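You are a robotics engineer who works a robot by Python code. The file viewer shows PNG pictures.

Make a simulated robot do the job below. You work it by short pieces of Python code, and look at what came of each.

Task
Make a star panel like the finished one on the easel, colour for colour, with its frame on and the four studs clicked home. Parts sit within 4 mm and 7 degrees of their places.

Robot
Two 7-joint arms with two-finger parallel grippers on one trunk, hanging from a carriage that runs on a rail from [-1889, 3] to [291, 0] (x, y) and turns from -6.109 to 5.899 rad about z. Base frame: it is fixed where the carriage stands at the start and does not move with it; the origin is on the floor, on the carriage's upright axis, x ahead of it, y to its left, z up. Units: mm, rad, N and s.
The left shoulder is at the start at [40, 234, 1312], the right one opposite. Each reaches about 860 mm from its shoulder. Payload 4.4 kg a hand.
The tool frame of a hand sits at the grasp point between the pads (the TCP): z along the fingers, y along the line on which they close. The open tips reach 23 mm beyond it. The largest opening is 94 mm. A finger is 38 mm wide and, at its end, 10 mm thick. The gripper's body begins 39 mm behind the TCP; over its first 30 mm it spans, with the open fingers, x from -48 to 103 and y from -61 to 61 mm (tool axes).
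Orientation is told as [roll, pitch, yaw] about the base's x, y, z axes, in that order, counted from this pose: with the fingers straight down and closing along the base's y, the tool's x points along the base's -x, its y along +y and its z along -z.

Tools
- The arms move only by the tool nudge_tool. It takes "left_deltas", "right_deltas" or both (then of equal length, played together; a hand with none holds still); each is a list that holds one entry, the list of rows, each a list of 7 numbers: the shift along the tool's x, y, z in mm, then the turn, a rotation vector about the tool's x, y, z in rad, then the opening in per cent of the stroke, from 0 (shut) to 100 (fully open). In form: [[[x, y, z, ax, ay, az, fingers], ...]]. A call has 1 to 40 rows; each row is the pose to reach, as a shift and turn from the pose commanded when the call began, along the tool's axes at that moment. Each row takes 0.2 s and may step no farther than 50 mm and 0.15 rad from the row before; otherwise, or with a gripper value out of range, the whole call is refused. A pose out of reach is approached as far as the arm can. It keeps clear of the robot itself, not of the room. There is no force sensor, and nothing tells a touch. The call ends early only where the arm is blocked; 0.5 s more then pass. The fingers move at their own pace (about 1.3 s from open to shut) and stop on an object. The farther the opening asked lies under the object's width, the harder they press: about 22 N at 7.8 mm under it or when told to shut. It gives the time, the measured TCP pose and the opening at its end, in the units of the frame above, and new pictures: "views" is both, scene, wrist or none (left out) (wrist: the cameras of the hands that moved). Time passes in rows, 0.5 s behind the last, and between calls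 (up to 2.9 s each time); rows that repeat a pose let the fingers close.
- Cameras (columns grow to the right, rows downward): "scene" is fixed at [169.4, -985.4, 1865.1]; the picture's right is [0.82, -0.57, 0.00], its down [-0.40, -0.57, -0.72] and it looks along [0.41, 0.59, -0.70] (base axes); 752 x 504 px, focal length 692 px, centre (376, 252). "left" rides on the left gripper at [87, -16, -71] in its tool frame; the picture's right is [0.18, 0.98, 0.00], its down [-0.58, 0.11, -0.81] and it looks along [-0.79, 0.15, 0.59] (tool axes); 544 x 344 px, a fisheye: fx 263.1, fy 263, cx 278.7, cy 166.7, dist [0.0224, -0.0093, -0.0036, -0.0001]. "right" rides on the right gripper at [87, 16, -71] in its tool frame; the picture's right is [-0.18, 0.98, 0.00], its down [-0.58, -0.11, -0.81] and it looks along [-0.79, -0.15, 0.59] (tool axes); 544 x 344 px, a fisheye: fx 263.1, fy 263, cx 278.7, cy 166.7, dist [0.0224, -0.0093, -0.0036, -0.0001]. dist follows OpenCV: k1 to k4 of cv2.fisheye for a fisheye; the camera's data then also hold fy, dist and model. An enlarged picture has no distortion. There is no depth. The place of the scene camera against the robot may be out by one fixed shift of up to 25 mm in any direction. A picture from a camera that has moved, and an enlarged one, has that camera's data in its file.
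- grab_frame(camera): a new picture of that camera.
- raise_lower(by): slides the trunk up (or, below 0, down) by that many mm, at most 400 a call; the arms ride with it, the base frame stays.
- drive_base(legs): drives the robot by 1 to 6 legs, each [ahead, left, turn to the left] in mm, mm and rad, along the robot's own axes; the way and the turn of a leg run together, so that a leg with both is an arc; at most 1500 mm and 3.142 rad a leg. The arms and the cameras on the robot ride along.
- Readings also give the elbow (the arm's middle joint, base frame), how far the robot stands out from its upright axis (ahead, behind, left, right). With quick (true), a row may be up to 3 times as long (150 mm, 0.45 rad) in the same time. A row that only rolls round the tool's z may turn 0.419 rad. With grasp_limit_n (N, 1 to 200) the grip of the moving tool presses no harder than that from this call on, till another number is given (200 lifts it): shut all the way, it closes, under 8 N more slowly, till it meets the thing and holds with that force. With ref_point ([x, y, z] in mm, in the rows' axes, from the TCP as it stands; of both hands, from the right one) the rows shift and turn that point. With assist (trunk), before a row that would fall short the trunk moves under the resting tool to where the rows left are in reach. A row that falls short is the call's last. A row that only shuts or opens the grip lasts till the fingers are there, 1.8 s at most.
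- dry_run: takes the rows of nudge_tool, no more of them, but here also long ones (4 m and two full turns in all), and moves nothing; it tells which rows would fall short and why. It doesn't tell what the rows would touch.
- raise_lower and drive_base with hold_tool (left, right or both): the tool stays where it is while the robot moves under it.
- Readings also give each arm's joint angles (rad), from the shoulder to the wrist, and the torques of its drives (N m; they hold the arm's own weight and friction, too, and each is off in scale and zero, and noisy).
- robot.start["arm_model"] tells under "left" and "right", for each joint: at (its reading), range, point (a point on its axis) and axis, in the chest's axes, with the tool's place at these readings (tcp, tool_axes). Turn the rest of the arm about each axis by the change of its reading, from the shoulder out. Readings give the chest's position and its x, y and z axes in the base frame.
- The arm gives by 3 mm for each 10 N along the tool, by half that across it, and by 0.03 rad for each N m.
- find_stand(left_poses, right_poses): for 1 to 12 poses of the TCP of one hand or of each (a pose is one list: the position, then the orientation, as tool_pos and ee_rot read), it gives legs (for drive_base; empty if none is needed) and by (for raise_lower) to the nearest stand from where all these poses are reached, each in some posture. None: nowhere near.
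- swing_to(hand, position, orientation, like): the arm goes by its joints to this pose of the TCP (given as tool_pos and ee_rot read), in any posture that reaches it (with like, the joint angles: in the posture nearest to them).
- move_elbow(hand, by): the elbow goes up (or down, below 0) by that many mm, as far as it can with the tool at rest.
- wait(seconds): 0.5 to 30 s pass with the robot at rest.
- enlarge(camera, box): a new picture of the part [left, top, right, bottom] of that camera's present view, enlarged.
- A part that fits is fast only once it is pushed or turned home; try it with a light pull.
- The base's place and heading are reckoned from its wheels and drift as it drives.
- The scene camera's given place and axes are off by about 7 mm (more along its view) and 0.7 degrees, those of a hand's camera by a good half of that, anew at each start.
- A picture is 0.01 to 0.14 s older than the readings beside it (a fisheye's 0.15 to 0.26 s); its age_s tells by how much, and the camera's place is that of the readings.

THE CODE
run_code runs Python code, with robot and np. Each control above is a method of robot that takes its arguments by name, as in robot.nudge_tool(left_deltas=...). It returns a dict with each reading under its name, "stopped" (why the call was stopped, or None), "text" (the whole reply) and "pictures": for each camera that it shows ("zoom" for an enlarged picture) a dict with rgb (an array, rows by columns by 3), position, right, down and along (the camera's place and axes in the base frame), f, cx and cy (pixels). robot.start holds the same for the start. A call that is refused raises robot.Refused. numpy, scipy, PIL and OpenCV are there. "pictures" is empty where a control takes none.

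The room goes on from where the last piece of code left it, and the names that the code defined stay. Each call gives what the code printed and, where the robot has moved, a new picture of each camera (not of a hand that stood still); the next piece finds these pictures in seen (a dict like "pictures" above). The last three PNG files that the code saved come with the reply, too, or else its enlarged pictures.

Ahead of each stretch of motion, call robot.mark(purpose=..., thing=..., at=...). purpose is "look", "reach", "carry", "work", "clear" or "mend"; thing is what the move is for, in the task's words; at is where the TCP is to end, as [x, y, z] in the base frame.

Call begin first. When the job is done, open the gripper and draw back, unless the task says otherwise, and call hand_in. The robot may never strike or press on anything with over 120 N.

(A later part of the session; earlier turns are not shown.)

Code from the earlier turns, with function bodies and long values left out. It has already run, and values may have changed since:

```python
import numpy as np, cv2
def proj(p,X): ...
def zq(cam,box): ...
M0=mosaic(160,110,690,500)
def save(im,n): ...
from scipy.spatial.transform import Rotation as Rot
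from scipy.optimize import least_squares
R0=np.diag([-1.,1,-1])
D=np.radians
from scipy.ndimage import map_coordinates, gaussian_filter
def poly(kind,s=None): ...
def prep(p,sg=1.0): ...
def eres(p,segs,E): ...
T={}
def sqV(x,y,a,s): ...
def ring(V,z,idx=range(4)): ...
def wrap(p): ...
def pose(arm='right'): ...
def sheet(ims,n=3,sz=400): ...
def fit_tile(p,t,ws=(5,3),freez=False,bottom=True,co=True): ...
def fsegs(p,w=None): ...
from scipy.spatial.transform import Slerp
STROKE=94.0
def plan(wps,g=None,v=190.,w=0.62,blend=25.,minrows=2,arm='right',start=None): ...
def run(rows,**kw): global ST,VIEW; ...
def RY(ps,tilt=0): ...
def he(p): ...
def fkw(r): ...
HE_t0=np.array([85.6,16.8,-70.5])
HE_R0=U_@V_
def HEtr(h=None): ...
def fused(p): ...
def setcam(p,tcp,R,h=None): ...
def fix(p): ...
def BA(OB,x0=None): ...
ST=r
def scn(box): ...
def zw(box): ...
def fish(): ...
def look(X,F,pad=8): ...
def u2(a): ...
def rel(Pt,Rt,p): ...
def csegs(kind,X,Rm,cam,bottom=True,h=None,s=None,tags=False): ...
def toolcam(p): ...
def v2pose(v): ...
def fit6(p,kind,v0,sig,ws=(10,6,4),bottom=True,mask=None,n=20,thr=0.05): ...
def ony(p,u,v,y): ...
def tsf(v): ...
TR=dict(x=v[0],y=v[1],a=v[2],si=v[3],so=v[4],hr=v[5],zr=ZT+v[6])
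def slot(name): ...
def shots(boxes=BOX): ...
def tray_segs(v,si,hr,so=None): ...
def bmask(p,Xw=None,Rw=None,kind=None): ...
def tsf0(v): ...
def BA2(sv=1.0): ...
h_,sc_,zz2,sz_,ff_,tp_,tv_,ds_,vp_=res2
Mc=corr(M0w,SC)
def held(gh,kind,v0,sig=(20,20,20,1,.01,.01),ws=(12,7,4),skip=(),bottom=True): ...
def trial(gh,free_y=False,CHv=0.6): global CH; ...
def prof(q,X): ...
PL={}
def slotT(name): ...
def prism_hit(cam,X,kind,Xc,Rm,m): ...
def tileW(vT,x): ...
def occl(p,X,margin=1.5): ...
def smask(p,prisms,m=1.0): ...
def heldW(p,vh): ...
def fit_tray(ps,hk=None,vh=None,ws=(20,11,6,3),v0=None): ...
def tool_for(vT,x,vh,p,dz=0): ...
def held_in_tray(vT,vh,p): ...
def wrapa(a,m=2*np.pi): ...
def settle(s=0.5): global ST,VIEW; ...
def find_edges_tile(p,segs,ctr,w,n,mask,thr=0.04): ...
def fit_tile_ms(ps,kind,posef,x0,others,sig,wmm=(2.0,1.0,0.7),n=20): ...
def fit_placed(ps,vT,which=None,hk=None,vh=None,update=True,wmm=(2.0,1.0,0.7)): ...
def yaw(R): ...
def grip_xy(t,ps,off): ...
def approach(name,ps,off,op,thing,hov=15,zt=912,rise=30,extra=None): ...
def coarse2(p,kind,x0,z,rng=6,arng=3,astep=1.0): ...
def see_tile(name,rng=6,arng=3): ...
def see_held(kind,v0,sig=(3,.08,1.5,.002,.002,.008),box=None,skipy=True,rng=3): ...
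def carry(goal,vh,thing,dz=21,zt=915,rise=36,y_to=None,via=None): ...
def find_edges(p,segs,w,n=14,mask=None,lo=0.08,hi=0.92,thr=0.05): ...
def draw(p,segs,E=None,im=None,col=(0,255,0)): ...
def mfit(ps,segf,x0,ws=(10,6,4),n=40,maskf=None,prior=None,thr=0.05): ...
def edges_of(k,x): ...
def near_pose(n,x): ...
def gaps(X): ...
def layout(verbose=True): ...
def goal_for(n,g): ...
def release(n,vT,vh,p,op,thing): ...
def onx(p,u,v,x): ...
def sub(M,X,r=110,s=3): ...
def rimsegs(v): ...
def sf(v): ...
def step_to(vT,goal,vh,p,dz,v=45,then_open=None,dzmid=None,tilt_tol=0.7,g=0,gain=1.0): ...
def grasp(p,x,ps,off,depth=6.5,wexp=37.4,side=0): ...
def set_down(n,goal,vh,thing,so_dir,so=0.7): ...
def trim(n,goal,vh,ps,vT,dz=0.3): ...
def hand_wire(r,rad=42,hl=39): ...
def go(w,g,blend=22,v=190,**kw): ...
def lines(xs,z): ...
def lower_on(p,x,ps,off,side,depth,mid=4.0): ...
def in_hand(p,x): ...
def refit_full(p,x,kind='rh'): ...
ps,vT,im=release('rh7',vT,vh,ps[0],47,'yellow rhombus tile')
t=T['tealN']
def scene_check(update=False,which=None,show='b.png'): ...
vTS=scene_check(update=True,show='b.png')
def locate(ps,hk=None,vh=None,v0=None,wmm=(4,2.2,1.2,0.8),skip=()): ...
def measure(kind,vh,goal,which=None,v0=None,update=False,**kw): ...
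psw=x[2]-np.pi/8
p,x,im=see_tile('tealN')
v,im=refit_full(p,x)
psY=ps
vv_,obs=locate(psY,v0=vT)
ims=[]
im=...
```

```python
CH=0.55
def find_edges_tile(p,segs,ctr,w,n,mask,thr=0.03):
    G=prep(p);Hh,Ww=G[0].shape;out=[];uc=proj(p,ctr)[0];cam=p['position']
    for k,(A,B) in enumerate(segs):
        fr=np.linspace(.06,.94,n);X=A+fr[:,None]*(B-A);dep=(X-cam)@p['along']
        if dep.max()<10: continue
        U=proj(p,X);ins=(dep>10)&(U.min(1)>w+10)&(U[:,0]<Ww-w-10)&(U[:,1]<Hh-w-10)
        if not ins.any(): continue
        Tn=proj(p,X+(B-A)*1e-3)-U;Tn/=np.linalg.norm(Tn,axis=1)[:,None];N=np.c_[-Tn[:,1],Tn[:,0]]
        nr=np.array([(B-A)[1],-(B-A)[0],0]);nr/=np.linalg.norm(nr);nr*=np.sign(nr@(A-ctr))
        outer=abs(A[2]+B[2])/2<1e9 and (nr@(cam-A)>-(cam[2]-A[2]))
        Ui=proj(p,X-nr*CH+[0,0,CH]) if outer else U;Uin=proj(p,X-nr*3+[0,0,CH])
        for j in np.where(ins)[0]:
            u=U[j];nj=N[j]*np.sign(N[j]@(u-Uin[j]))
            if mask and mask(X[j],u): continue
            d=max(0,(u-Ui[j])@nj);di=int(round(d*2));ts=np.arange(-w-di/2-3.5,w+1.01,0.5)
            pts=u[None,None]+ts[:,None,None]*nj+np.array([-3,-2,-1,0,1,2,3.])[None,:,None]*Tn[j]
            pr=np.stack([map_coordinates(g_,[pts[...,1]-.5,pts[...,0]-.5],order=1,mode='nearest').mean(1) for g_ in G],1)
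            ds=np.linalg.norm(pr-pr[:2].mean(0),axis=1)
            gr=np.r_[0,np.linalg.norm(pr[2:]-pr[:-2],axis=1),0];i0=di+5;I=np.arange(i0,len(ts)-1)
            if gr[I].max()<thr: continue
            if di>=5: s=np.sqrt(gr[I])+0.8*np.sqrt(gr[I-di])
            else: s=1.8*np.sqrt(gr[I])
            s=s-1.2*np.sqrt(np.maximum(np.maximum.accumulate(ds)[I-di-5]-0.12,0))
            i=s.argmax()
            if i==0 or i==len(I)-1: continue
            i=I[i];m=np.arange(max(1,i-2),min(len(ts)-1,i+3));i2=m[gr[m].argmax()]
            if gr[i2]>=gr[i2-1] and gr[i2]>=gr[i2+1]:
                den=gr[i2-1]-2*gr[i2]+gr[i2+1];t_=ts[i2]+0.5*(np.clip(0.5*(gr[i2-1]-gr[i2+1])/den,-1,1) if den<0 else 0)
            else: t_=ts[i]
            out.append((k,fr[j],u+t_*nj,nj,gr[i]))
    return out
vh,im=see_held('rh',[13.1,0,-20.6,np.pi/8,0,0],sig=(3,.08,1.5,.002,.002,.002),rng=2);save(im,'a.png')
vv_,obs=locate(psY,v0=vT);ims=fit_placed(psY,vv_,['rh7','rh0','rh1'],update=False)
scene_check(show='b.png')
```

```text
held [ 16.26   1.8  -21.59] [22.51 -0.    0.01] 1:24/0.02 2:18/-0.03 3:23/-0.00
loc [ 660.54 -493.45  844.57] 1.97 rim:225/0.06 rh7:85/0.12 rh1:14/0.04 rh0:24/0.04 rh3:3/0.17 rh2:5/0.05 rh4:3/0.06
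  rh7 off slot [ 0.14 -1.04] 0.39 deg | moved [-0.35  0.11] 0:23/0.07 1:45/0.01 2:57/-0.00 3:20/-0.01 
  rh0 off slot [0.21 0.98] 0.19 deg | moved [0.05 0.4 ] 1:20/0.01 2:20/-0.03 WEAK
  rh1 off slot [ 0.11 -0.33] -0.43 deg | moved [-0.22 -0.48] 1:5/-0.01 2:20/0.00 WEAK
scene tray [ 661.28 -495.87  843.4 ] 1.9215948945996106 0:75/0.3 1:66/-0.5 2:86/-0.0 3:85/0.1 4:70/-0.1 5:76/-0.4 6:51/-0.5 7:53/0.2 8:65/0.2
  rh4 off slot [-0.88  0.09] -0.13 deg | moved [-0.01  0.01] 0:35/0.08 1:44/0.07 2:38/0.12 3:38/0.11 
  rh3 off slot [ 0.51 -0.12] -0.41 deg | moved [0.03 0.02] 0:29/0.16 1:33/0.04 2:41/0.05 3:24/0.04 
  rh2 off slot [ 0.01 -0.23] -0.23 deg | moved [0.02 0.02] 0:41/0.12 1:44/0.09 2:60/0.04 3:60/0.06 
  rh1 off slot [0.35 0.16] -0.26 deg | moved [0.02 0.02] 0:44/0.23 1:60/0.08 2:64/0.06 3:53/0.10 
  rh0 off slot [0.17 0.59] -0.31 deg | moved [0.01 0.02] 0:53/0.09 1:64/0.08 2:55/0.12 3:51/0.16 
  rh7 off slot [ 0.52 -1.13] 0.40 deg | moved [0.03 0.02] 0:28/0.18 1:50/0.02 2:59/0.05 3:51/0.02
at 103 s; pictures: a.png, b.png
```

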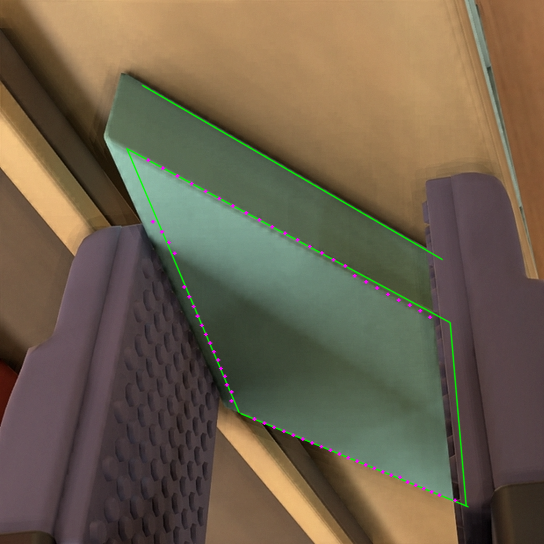

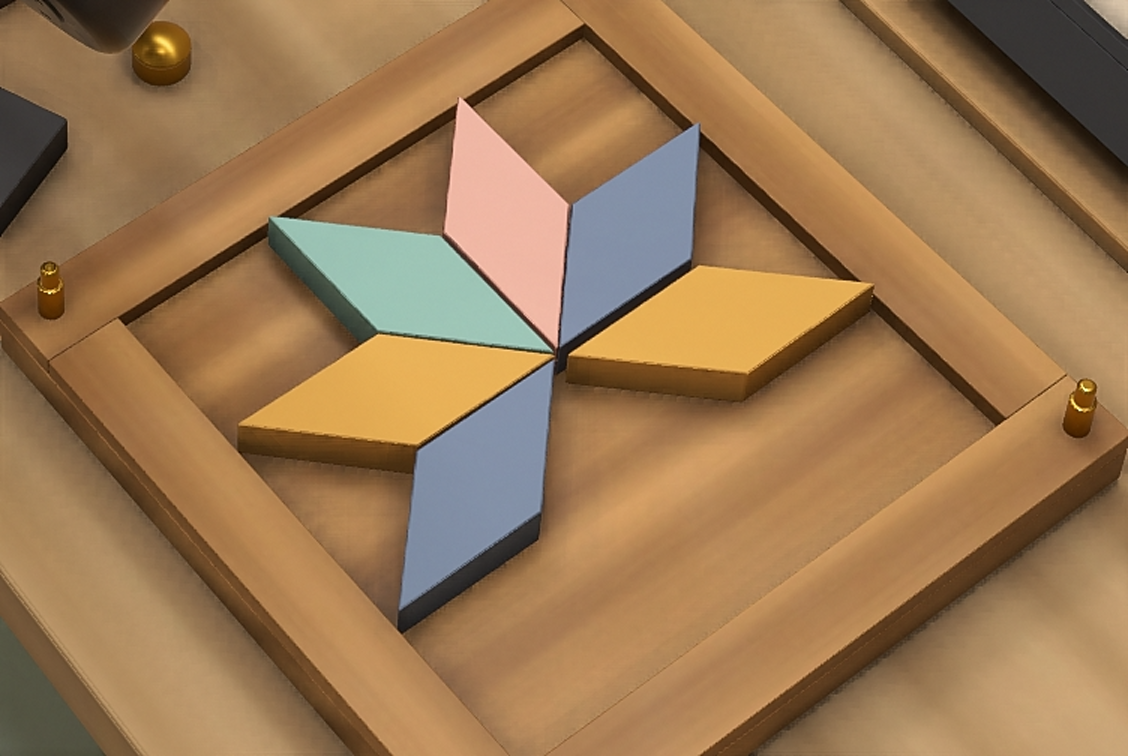

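```python
def see_held(kind,v0,sig=(3,.05,1.5,.0015,.001,.002),rng=2.5,skipy=True,p=None):
    v0=np.array(v0,float);V=poly(kind);X,Rm=v2pose(v0)
    if p is None:
        F=toolcam(fish());Q=np.r_[np.c_[V*1.1,np.zeros(len(V))],np.c_[V*1.1,np.full(len(V),-16.)]]@Rm.T+X;U=proj(F,Q)
        p=toolcam(zw(np.clip(np.r_[U.min(0)-8,U.max(0)+8],0,[544,344,544,344]).round().astype(int)))
    cam=p['position'];S,tg=csegs(kind,X,Rm,cam,True,tags=True);bt=[i for k,i in tg if k=='bot']
    keep=[i for i,(A,B) in enumerate(S) if not(skipy and min(A[1],B[1])>12 and abs(A[1]-B[1])<3)]
    def sf(v):
        S=csegs(kind,*v2pose(v),cam,bt);return [S[i] for i in keep]
    def mk(X_,u): return occl(p,X_+(cam-X_)*0.012,-0.3)[0]
    v=v0.copy();sc=p['f']/((X-cam)@p['along'])
    for w in (rng,1.3,0.8,0.6):
        E=find_edges(p,sf(v),max(3,round(w*sc)),24,mk,thr=0.025)
        for it in range(4):
            r0=eres(p,sf(v),E)/sc;wt=1/np.sqrt(1+(r0/max(0.15,w/4))**2)
            v=least_squares(lambda v:np.r_[wt*eres(p,sf(v),E)/sc/0.6,(v-v0)/np.array(sig)],v,x_scale='jac').x
    res=eres(p,sf(v),E)/sc;k=np.array([e[0] for e in E])
    print('held',v[:3],np.degrees(v[3:]),' '.join('%s%d:%d/%.2f'%(*tg[keep[i]],(k==i).sum(),np.median(res[k==i])) for i in range(len(keep)) if (k==i).any()))
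    return v,draw(p,csegs(kind,*v2pose(v),cam,True),E,im=np.clip(p['rgb']*1.3,0,255).astype(np.uint8))
vh,im=see_held('rh',[13.1,0,-20.6,np.pi/8,0,0]);save(im,'a.png')
```

```text
held [ 13.56  -0.   -20.95] [22.51  0.    0.03] near1:24/0.14 far2:23/0.06 far3:24/0.03 bot1:24/-0.05
at 103 s; pictures: a.png
```

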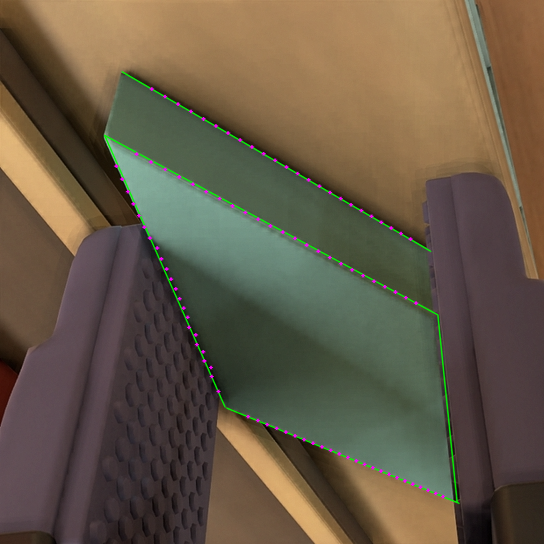

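```python
goal=slotT('rh6');goal[2]-=np.pi
carry(goal+np.r_[1.0*u2(D(-135)),0],vh,'teal rhombus tile',zt=922,rise=40)
vh,im=see_held('rh',vh,rng=1.5);save(im,'a.png')
ps,vT,im=measure('rh',vh,goal,which=['rh7','rh4']);save(im,'b.png')
goal=goal_for('rh6',goal)
```

```text
right hand would fall short: row 5, 6, 7, 8, 9 (row 5: joint 4 at its end (1 is at the shoulder); short by 24.0 mm and 0.017 rad; another posture of the arm reaches the last pose; with assist the robot looks for a place from which the rows are in reach)
Traceback (most recent call last):
  File "code76", line 3, in <module>
    carry(goal+np.r_[1.0*u2(D(-135)),0],vh,'teal rhombus tile',zt=922,rise=40)
    ~~~~~^^^^^^^^^^^^^^^^^^^^^^^^^^^^^^^^^^^^^^^^^^^^^^^^^^^^^^^^^^^^^^^^^^^^^
  File "code48", line 30, in carry
    if 'every row is in reach' not in dr: print(dr);raise RuntimeError('reach')
                                                    ^^^^^^^^^^^^^^^^^^^^^^^^^^^
RuntimeError: reach
at 103 s; pictures: scene
```

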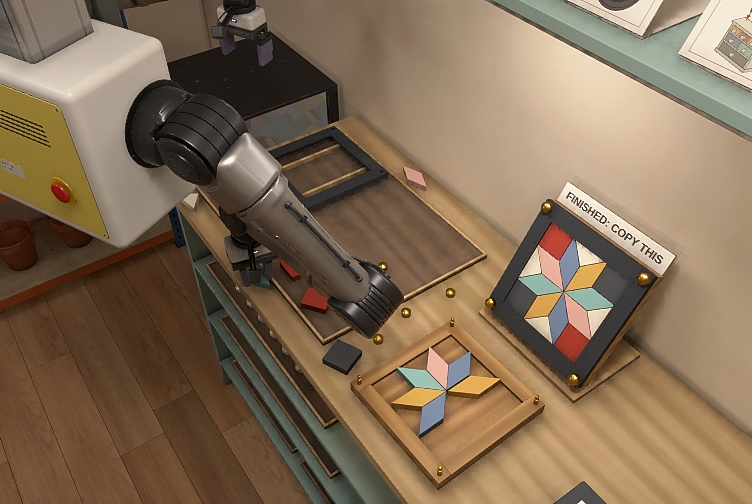

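```python
def carry_via(goal,vh,thing,vias,dz=21,rise=30,v=190):
    v0=np.array([TR['x'],TR['y'],TR['zr'],TR['a'],0,0]);Pt,Rt=tool_for(v0,goal,vh,None,dz);P,R=pose()
    robot.mark(purpose="carry",thing=thing,at=[float(Pt[0]),float(Pt[1]),float(Pt[2]-dz)])
    pts=[P+[0,0,rise]]+[np.array(q,float) for q in vias];e=Pt[:2]-pts[-1][:2];e/=np.linalg.norm(e)
    pts+=[np.r_[Pt[:2]-25*e,Pt[2]+12],Pt];s=np.r_[0,np.cumsum(np.linalg.norm(np.diff(np.array(pts)[:,:2],axis=0),axis=1))];s/=s[-1]
    sl=Slerp([0,1],Rot.from_matrix([R,Rt]));go([(q,sl(f_).as_matrix()) for q,f_ in zip(pts,s)],g=0,v=v);settle()
carry_via(goal+np.r_[1.0*u2(D(-135)),0],vh,'teal rhombus tile',[[570,-48,902],[640,-130,908],[670,-330,910]],rise=32)
vh,im=see_held('rh',vh,rng=1.5);save(im,'a.png')
ps,vT,im=measure('rh',vh,goal,which=['rh7','rh4']);save(im,'b.png')
goal=goal_for('rh6',goal)
```

```text
rows 19 stopped None tcp [679.3, -557.4, 892.5] rot [-0.17 -0.11 91.85] w 37.6 q [0.084, 1.794, -1.415, 1.689, 2.012, -0.255, -1.58] chest z 1312.8
settled 107.2 [679.6, -557.2, 892.4] [-0.17 -0.11 91.85] 37.6 [0.084, 1.794, -1.415, 1.689, 2.011, -0.257, -1.58]
held [ 13.24   0.   -20.82] [22.51  0.    0.03] near1:24/0.23 far2:24/0.05 far3:24/-0.02 bot1:24/-0.04
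loc [ 661.16 -494.3   844.99] 2.10 rim:233/0.03 rh4:59/0.04 rh3:28/0.05 rh7:5/0.01 rh1:8/0.10 rh0:13/0.03
  rh7 off slot [ 0.19 -1.08] 0.63 deg | moved [-0.3   0.07] 1:3/0.05 2:1/0.05 3:7/0.00 WEAK
  rh4 off slot [-1.1  -0.04] -0.07 deg | moved [-0.22 -0.12] 0:14/0.14 1:38/-0.00 2:39/0.07 3:10/0.04 
held err [-3.43 -2.64] -0.21 deg height 18.80 tilt [-0.24 -0.02]
min gap of free slots 0.52 {'rh5': 1.06, 'rh6': 1.01, 'sq0': 0.82, 'sq1': 1.01, 'sq2': 1.07, 'sq3': 0.52, 'tr0': 1.16, 'tr1': 1.08, 'tr2': 0.88, 'tr3': 1.0}
rh6 aim off slot [-0.02 -0.87] 0.14
at 107 s; pictures: scene, right, a.png, b.png
```

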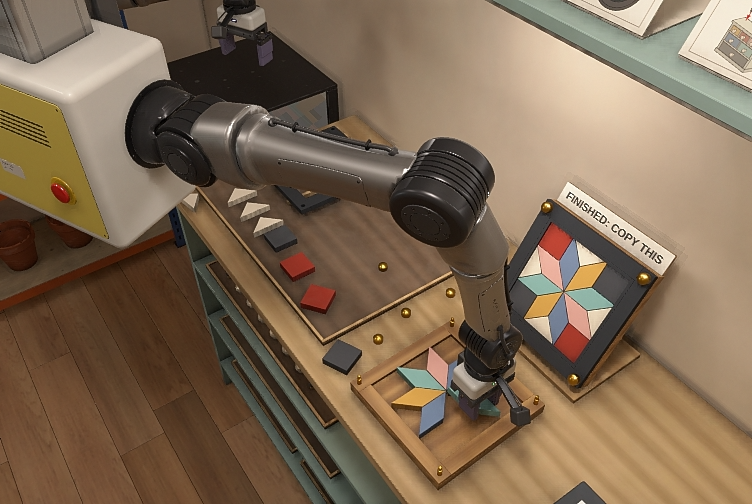

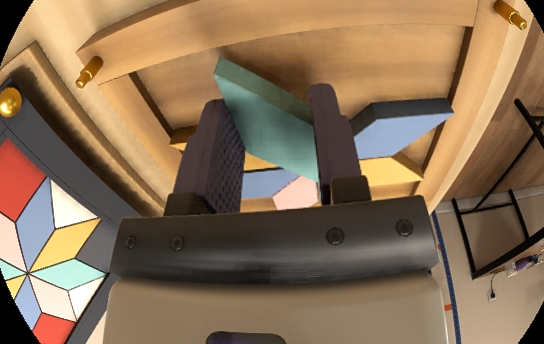

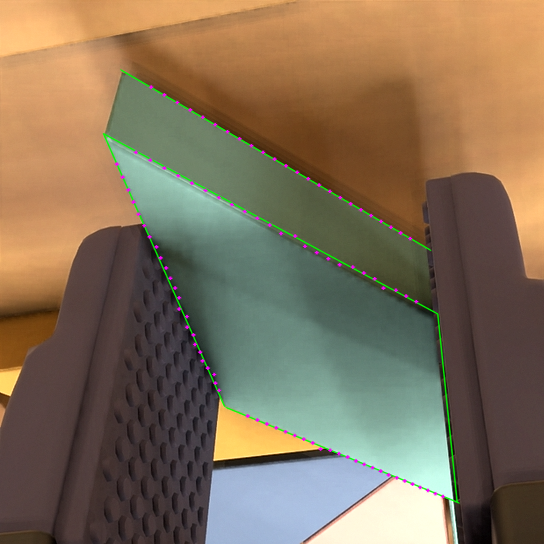

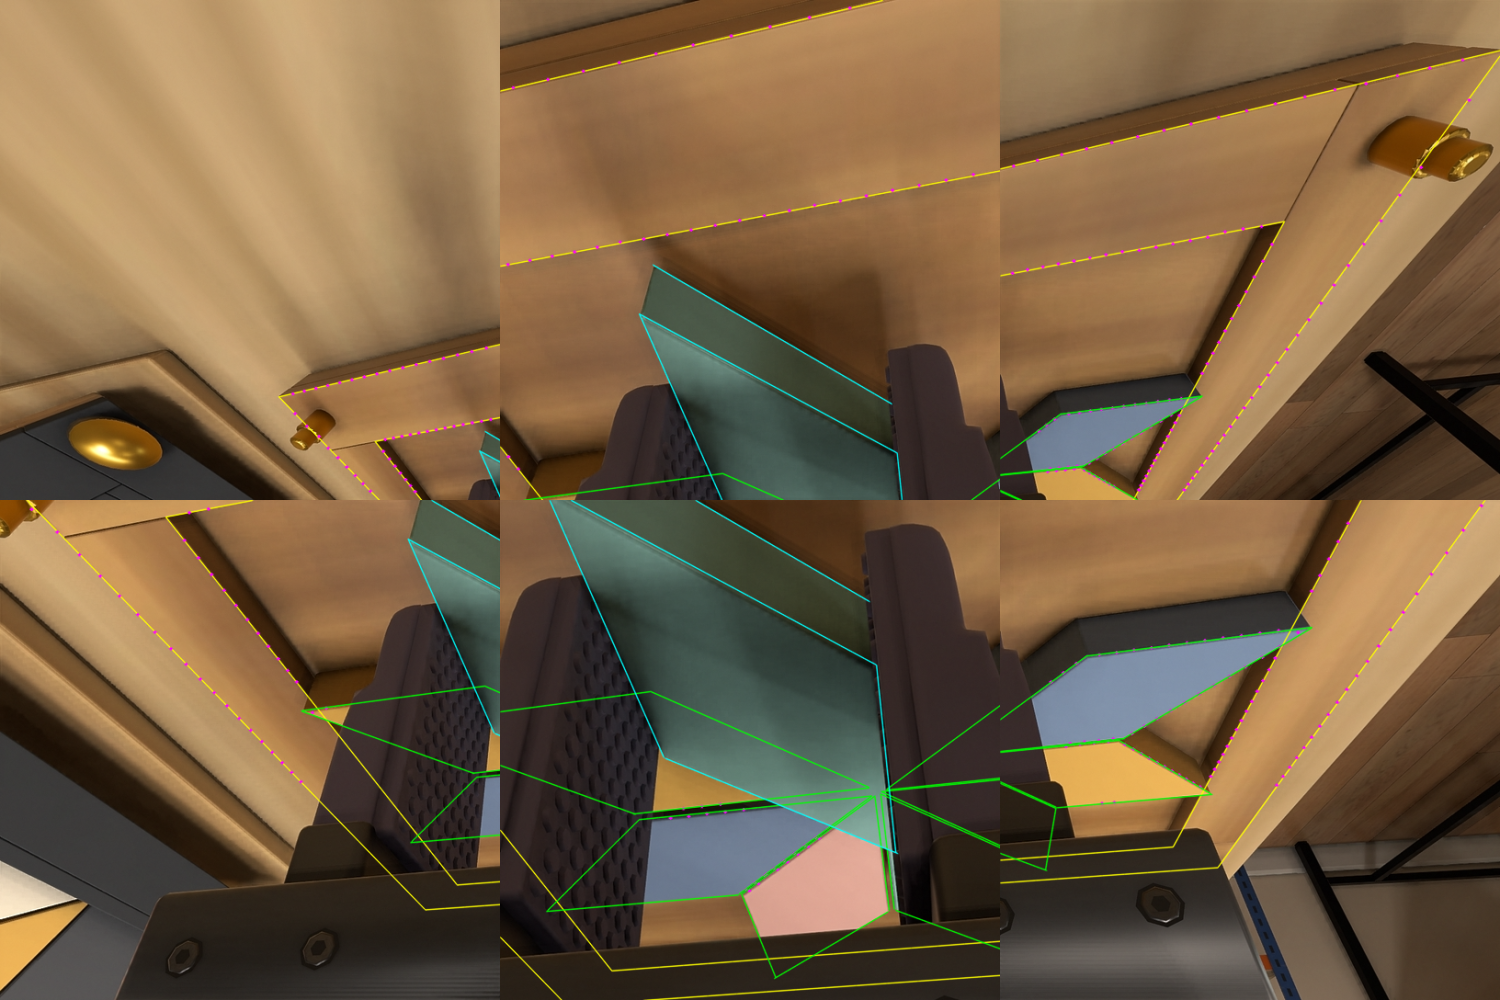

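```python
goal[1]+=0.3
step_to(vT,goal+np.r_[0.4*u2(D(180)),0],vh,ps[0],2.2,dzmid=15);settle()
ps,vT,im=measure('rh',vh,goal,v0=vT)
ps,vT,im,ok=trim('rh6',goal,vh,ps,vT,0.4)
save(im,'b.png');print(ok)
```

```text
rows 5 stopped None tcp [680.7, -555.9, 877.1] rot [-0.11 -0.23 92.19] w 37.6 q [0.077, 1.751, -1.405, 1.651, 1.986, -0.258, -1.566] chest z 1312.8
settled 109.0 [680.8, -556.0, 877.3] [-0.11 -0.23 92.19] 37.6 [0.075, 1.751, -1.405, 1.651, 1.986, -0.258, -1.566]
loc [ 659.87 -493.8   845.67] 2.06 rim:206/0.02 rh4:57/0.04 rh7:11/0.00 rh1:2/0.10 rh0:12/0.05 rh3:7/0.06
held err [-0.46 -0.88] 0.06 deg height 2.34 tilt [-0.19 -0.12]
rows 2 stopped None tcp [683.1, -555.2, 874.9] rot [-0.11 -0.23 92.19] w 37.6 q [0.072, 1.747, -1.398, 1.649, 1.974, -0.26, -1.553] chest z 1312.8
settled 110.4 [682.9, -555.3, 874.9] [-0.11 -0.23 92.19] 37.6 [0.072, 1.747, -1.398, 1.649, 1.974, -0.26, -1.553]
loc [ 660.72 -494.08  845.25] 2.01 rim:203/0.02 rh4:57/0.04 rh7:11/0.05 rh1:2/0.08 rh0:12/0.04 rh3:6/0.12
held err [0.5  0.23] 0.08 deg height 0.91 tilt [-0.2  -0.18]
corner err 0.62
True
at 110 s; pictures: scene, right, b.png
```

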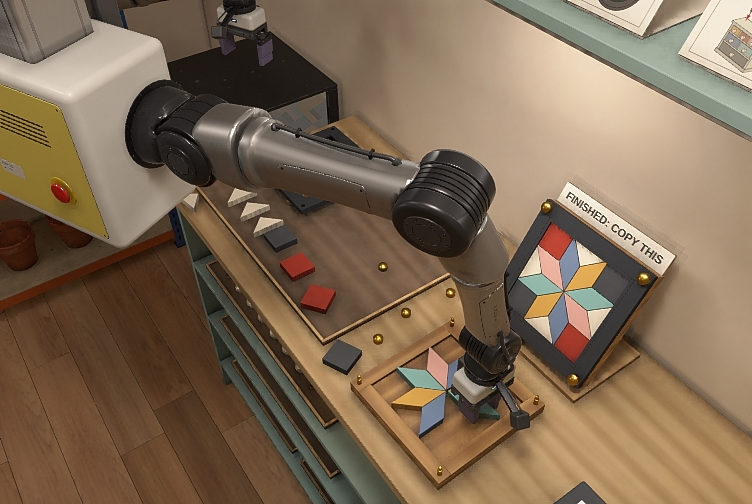

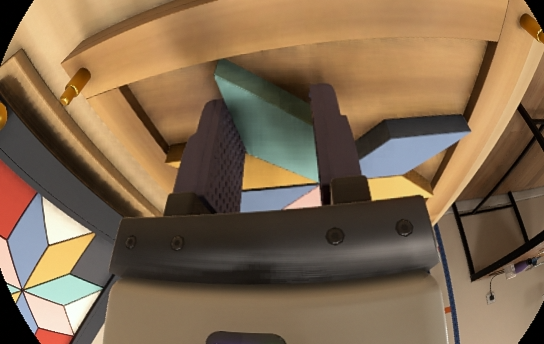

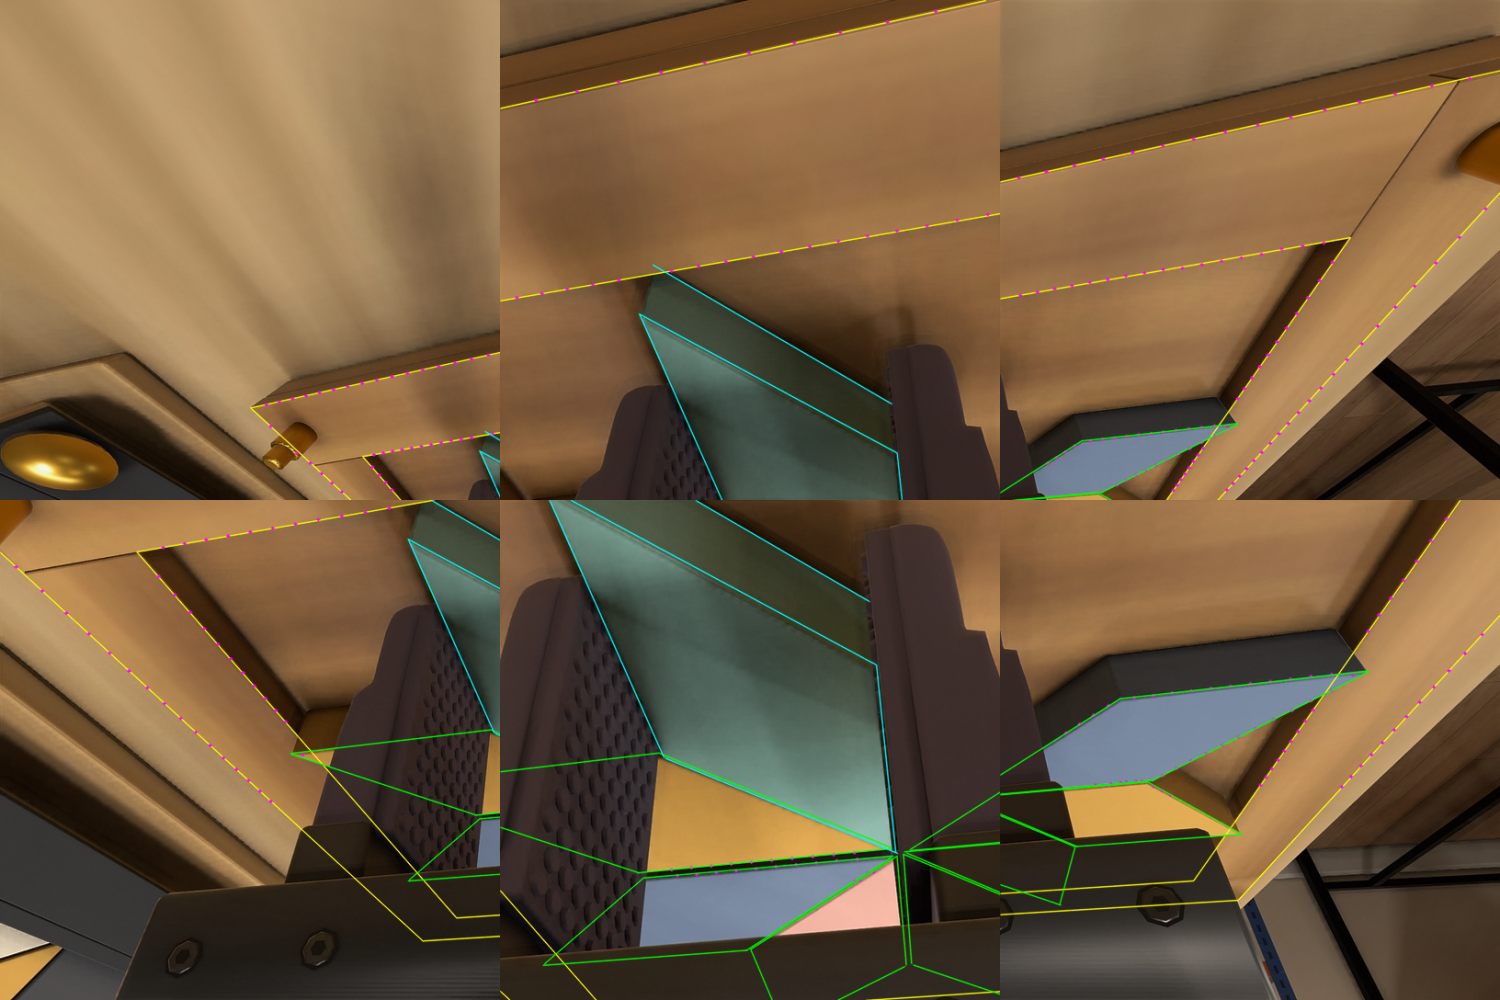

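```python
def release(n,vT,vh,p,op,thing):
    x,dz,tl=held_in_tray(vT,vh,p);robot.mark(purpose="clear",thing=thing,at=list(ST['right_tool_pos']))
    run([[0,0,0,0,0,0,op/STROKE*100]]);PL[n]=(n[:2],x)
release('rh6',vT,vh,ps[0],47,'teal rhombus tile')
t=T['pinkW'];psw=t['a']-np.pi/8
H=np.array([t['x'],t['y']])-13*u2(psw)+11*u2(psw+np.pi/2)
robot.mark(purpose="reach",thing="pink rhombus tile",at=[H[0],H[1],855.6])
P,R=pose();Hh=H-[6,0]
go([(P+[0,0,28],R),([690,-505,914],RY(D(90))),([760,-270,914],RY(D(80))),(np.r_[Hh-[35,25],888],RY(psw+0.02)),(np.r_[Hh,834.9+22.8+11],RY(psw))],g=[(0,47),(0.25,66)],v=190)
settle()
p,x,im=see_tile('pinkW');x,im=refit_full(p,x);in_hand(p,x);save(im,'a.png')
e1=zw([60,30,260,230]);ZTB=x[3]-15.9;e2=zw([280,0,440,160])
save(sheet([draw(e1,lines((1039,1045,1051),ZTB)),draw(e2,lines((960.5,966.5),ZTB+12.5))],2,750),'c.png')
vTS=scene_check(update=True)
```

```text
rows 1 stopped None tcp [682.9, -555.3, 874.8] rot [-0.11 -0.23 92.19] w 46.5 q [0.072, 1.745, -1.398, 1.649, 1.974, -0.26, -1.553] chest z 1312.8
rows 22 stopped None tcp [980.9, 36.7, 864.9] rot [ 0.11  0.06 65.26] w 65.4 q [0.892, 0.333, -0.867, 0.803, 0.831, -1.408, -0.4] chest z 1312.8
settled 116.5 [980.4, 36.2, 865.0] [ 0.11  0.06 65.26] 65.4 [0.888, 0.337, -0.867, 0.81, 0.829, -1.408, -0.396]
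pinkW seen d [-1.5  1.5] da 0.13 dz -0.43 0:19/-0.01 1:20/-0.04 2:20/0.00 3:20/-0.01
[1000.36   45.68    1.53  834.53] ('near', 0):24/-0.1 ('near', 1):24/-0.3 ('far', 2):24/-0.0 ('far', 3):24/-0.1 ('bot', 1):24/0.3
tile in hand axes [ 16.84 -14.23 -31.18] depth -8.38 yaw 22.6
scene tray [ 661.28 -495.87  843.41] 1.9205682126424917 0:75/0.3 1:66/-0.6 2:86/-0.0 3:85/0.0 4:70/-0.1 5:76/-0.4 6:51/-0.5 7:53/0.3 8:65/0.2
  rh4 off slot [-0.87  0.09] -0.12 deg | moved [0.01 0.01] 0:35/0.09 1:44/0.06 2:38/0.12 3:38/0.12 
  rh3 off slot [ 0.52 -0.12] -0.41 deg | moved [0.03 0.02] 0:29/0.11 1:33/0.04 2:41/0.05 3:24/0.05 
  rh2 off slot [ 0.01 -0.23] -0.22 deg | moved [0.02 0.02] 0:41/0.11 1:44/0.09 2:60/0.04 3:60/0.06 
  rh1 off slot [0.35 0.15] -0.26 deg | moved [0.02 0.01] 0:44/0.22 1:60/0.07 2:64/0.07 3:53/0.09 
  rh0 off slot [0.19 0.6 ] -0.32 deg | moved [0.03 0.03] 0:53/0.09 1:64/0.07 2:55/0.12 3:51/0.17 
  rh7 off slot [ 0.5  -1.05] 0.30 deg | moved [0.  0.1] 0:28/0.37 1:50/0.00 2:59/0.01 3:51/0.00 
  rh6 off slot [ 0.64 -0.29] -0.02 deg | moved [0.15 0.05] 0:30/0.14 1:57/0.01 2:48/0.04 3:28/0.02
at 116 s; pictures: scene, right, a.png, c.png, b.png
```

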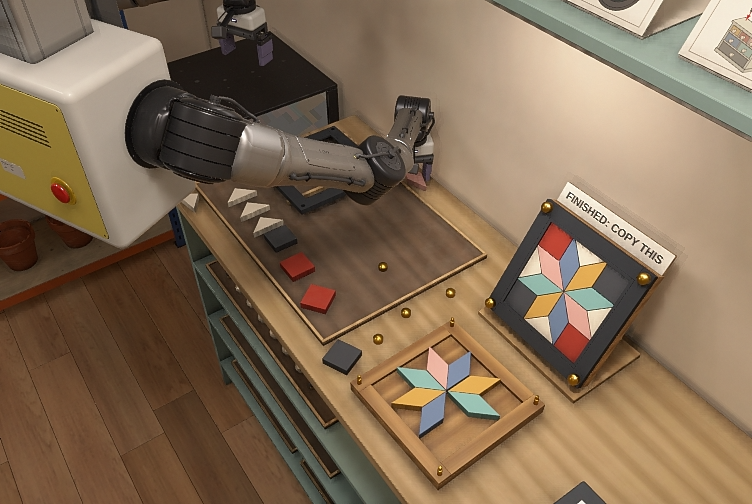

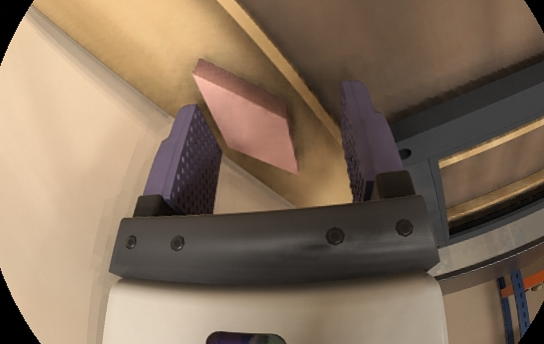

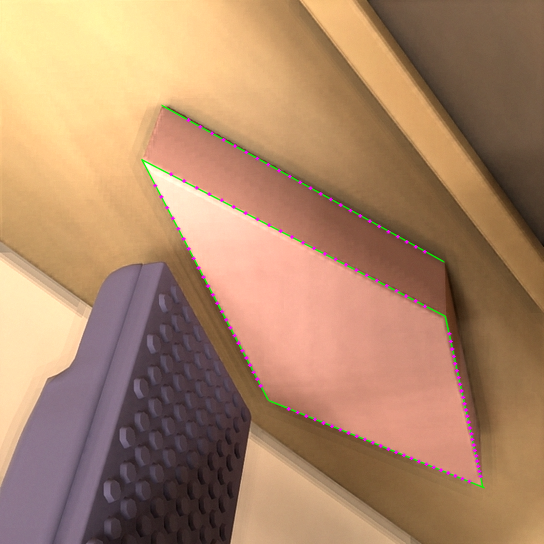

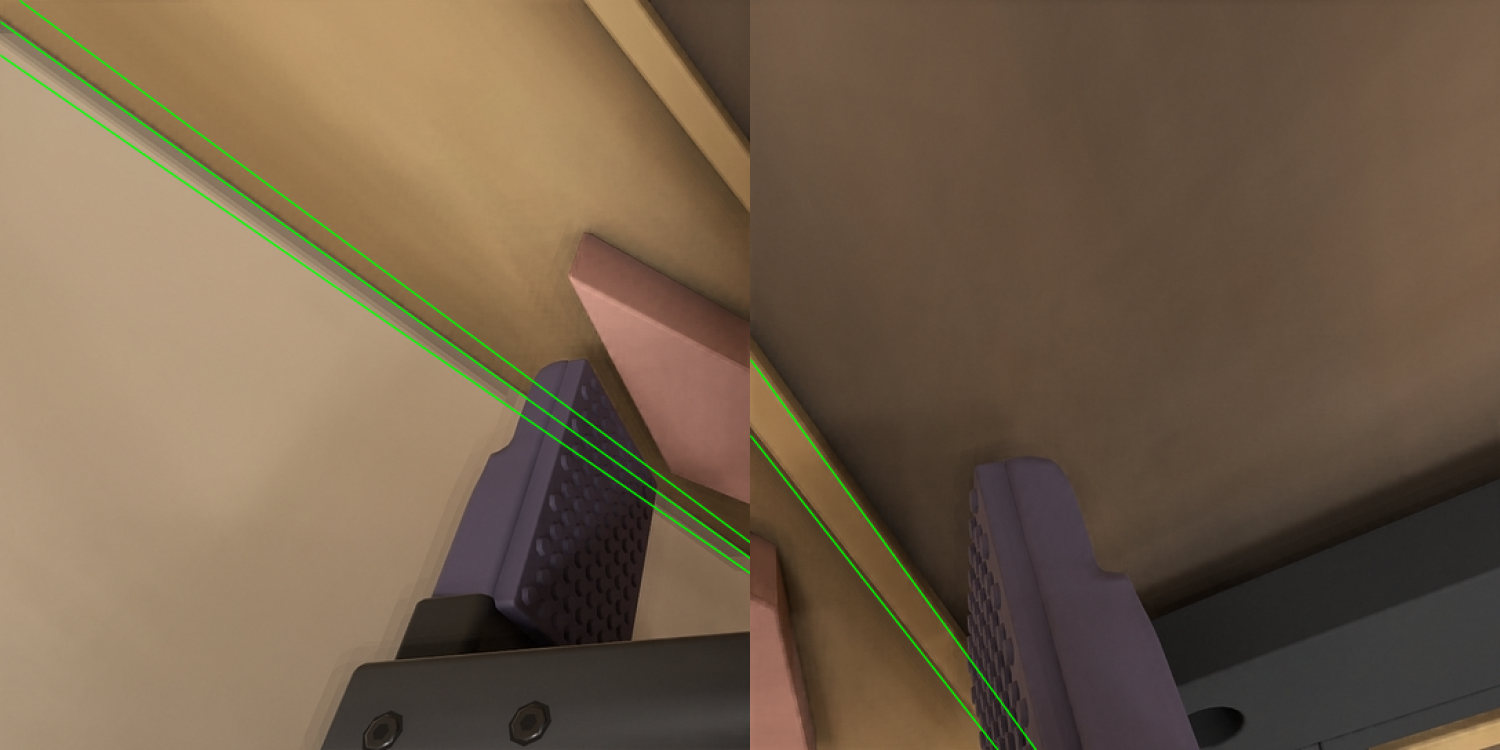

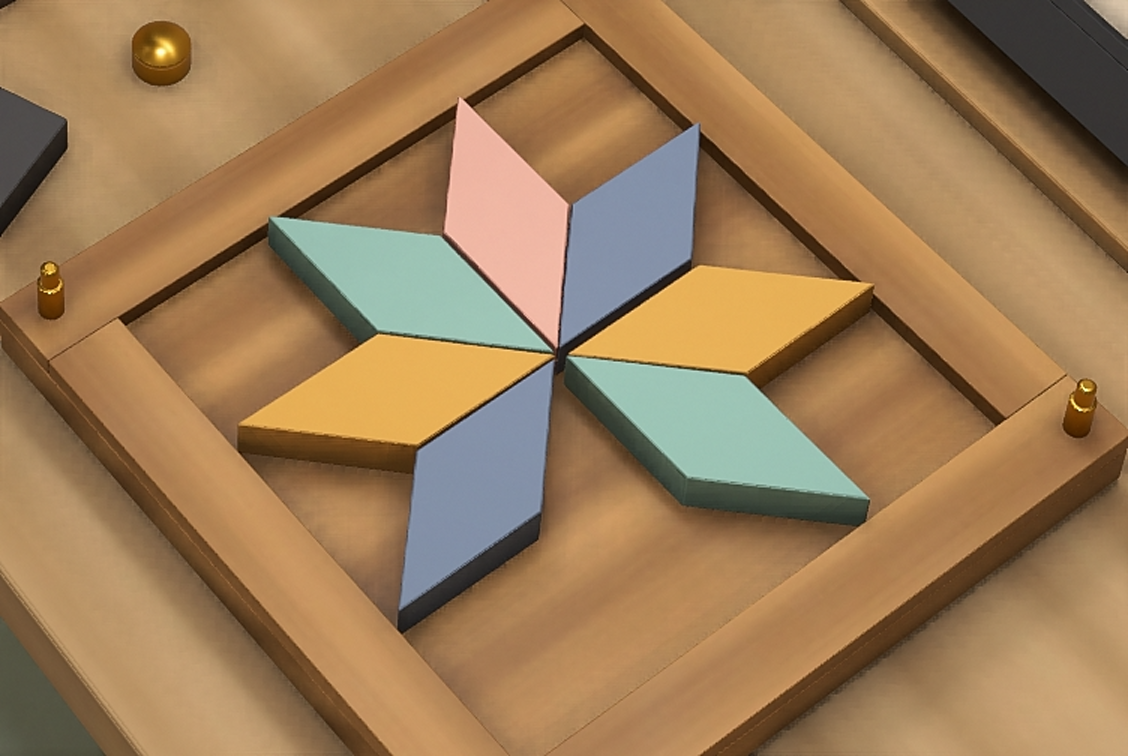

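```python
pP,xP=p,x
q=scn([245,120,400,225])
# old mosaic warped to the same view
s=q['f']/M0['f'];Mw=np.array([[s,0,q['cx']-s*M0['cx']+(s-1)*.5],[0,s,q['cy']-s*M0['cy']+(s-1)*.5]])
old=cv2.warpAffine(M0['rgb'],Mw,(752,504));new=q['rgb']
mix=np.dstack([old[...,1],new[...,1],new[...,1]])
save(np.vstack([np.clip(new*1.8,0,255),np.clip(mix*2.0,0,255)]).astype(np.uint8),'a.png')
e3=zw([370,60,544,240]);save(cv2.resize(np.clip(e3['rgb']*1.8,0,255).astype(np.uint8),None,fx=1.5,fy=1.5),'b.png')
lq=wrap(zq('left',[0,0,200,140]));save(np.clip(lq['rgb']*1.5,0,255).astype(np.uint8),'c.png')
```

```text
at 116 s; pictures: a.png, b.png, c.png
```

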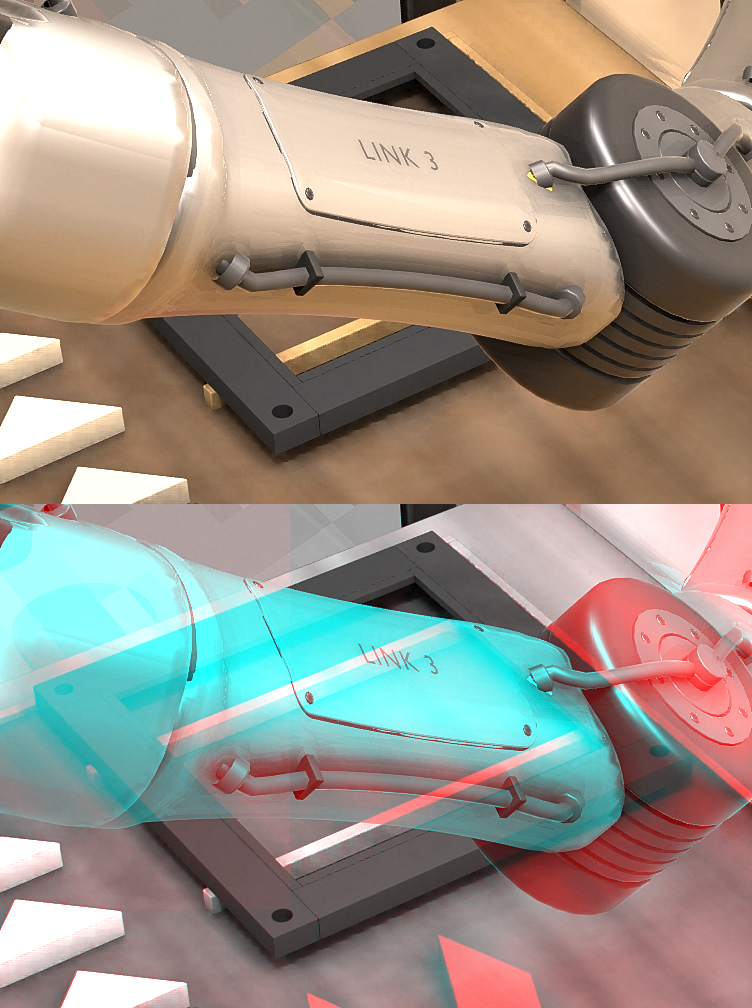

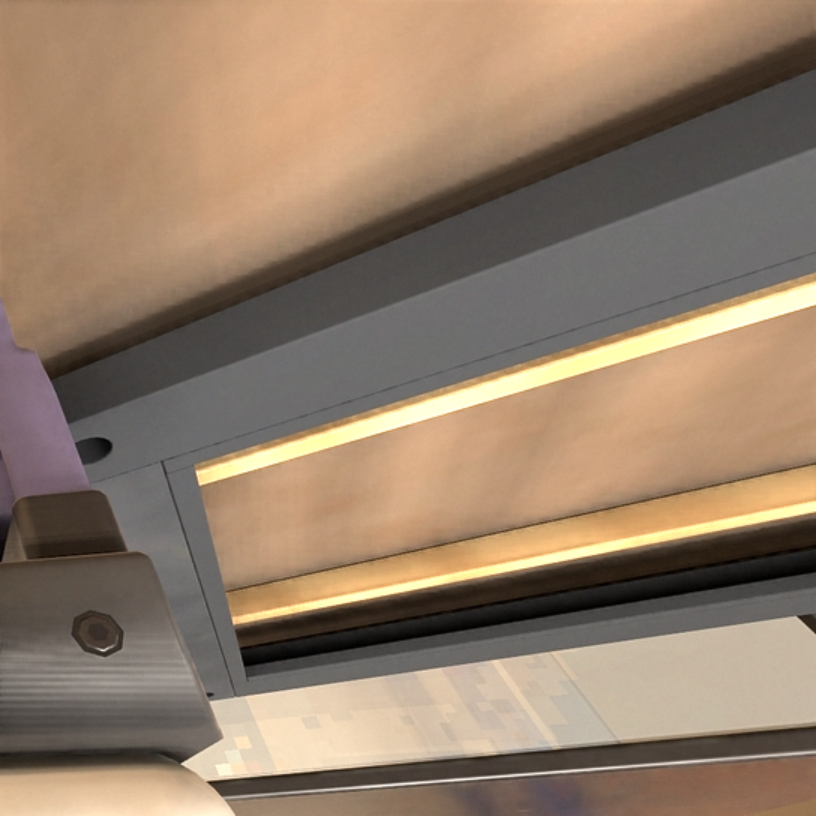

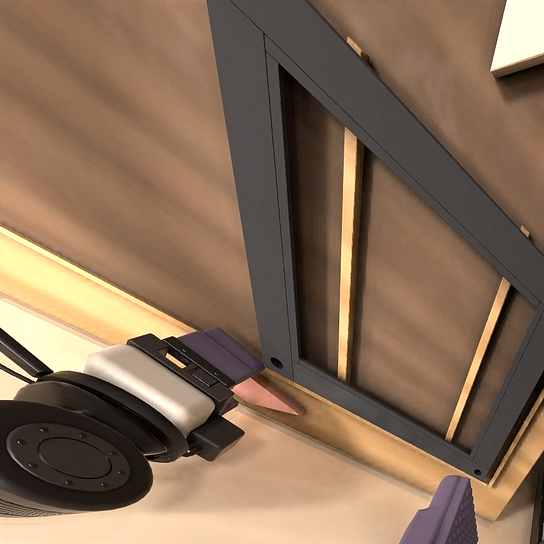

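```python
qF=sub(Mc,np.array([823,190,858.]),150,4)
qa=sub(Mc,np.array([712,80,858.]),75,6);qb=sub(Mc,np.array([925,85,858.]),75,6);qc=sub(Mc,np.array([925,295,858.]),75,6);qd=sub(Mc,np.array([712,295,858.]),75,6)
FR=dict(so=246.6,si=181,ht=14,hl=5)
def frame_segs(v,so,si,ht,hl):
    X,Rm=v2pose(v);Vi,Vo=sqV(0,0,0,si),sqV(0,0,0,so);S=ring(Vi,0)+ring(Vo,0)+ring(Vi,-hl)+ring(Vo,-ht)
    return [(X+Rm@A,X+Rm@B) for A,B in S]
vF=np.array([823,191,858,0,0,0.])
ims=[draw(q,[frame_segs(vF,246.6,181,14,5)[i] for i in (0,1,2,3,4,5,6,7,8,11,13,14)],im=np.clip(q['rgb']*2.2,0,255).astype(np.uint8)) for q in (qa,qb,qc,qd)]
save(sheet(ims,2,750),'a.png')
```

```text
at 116 s; pictures: a.png
```

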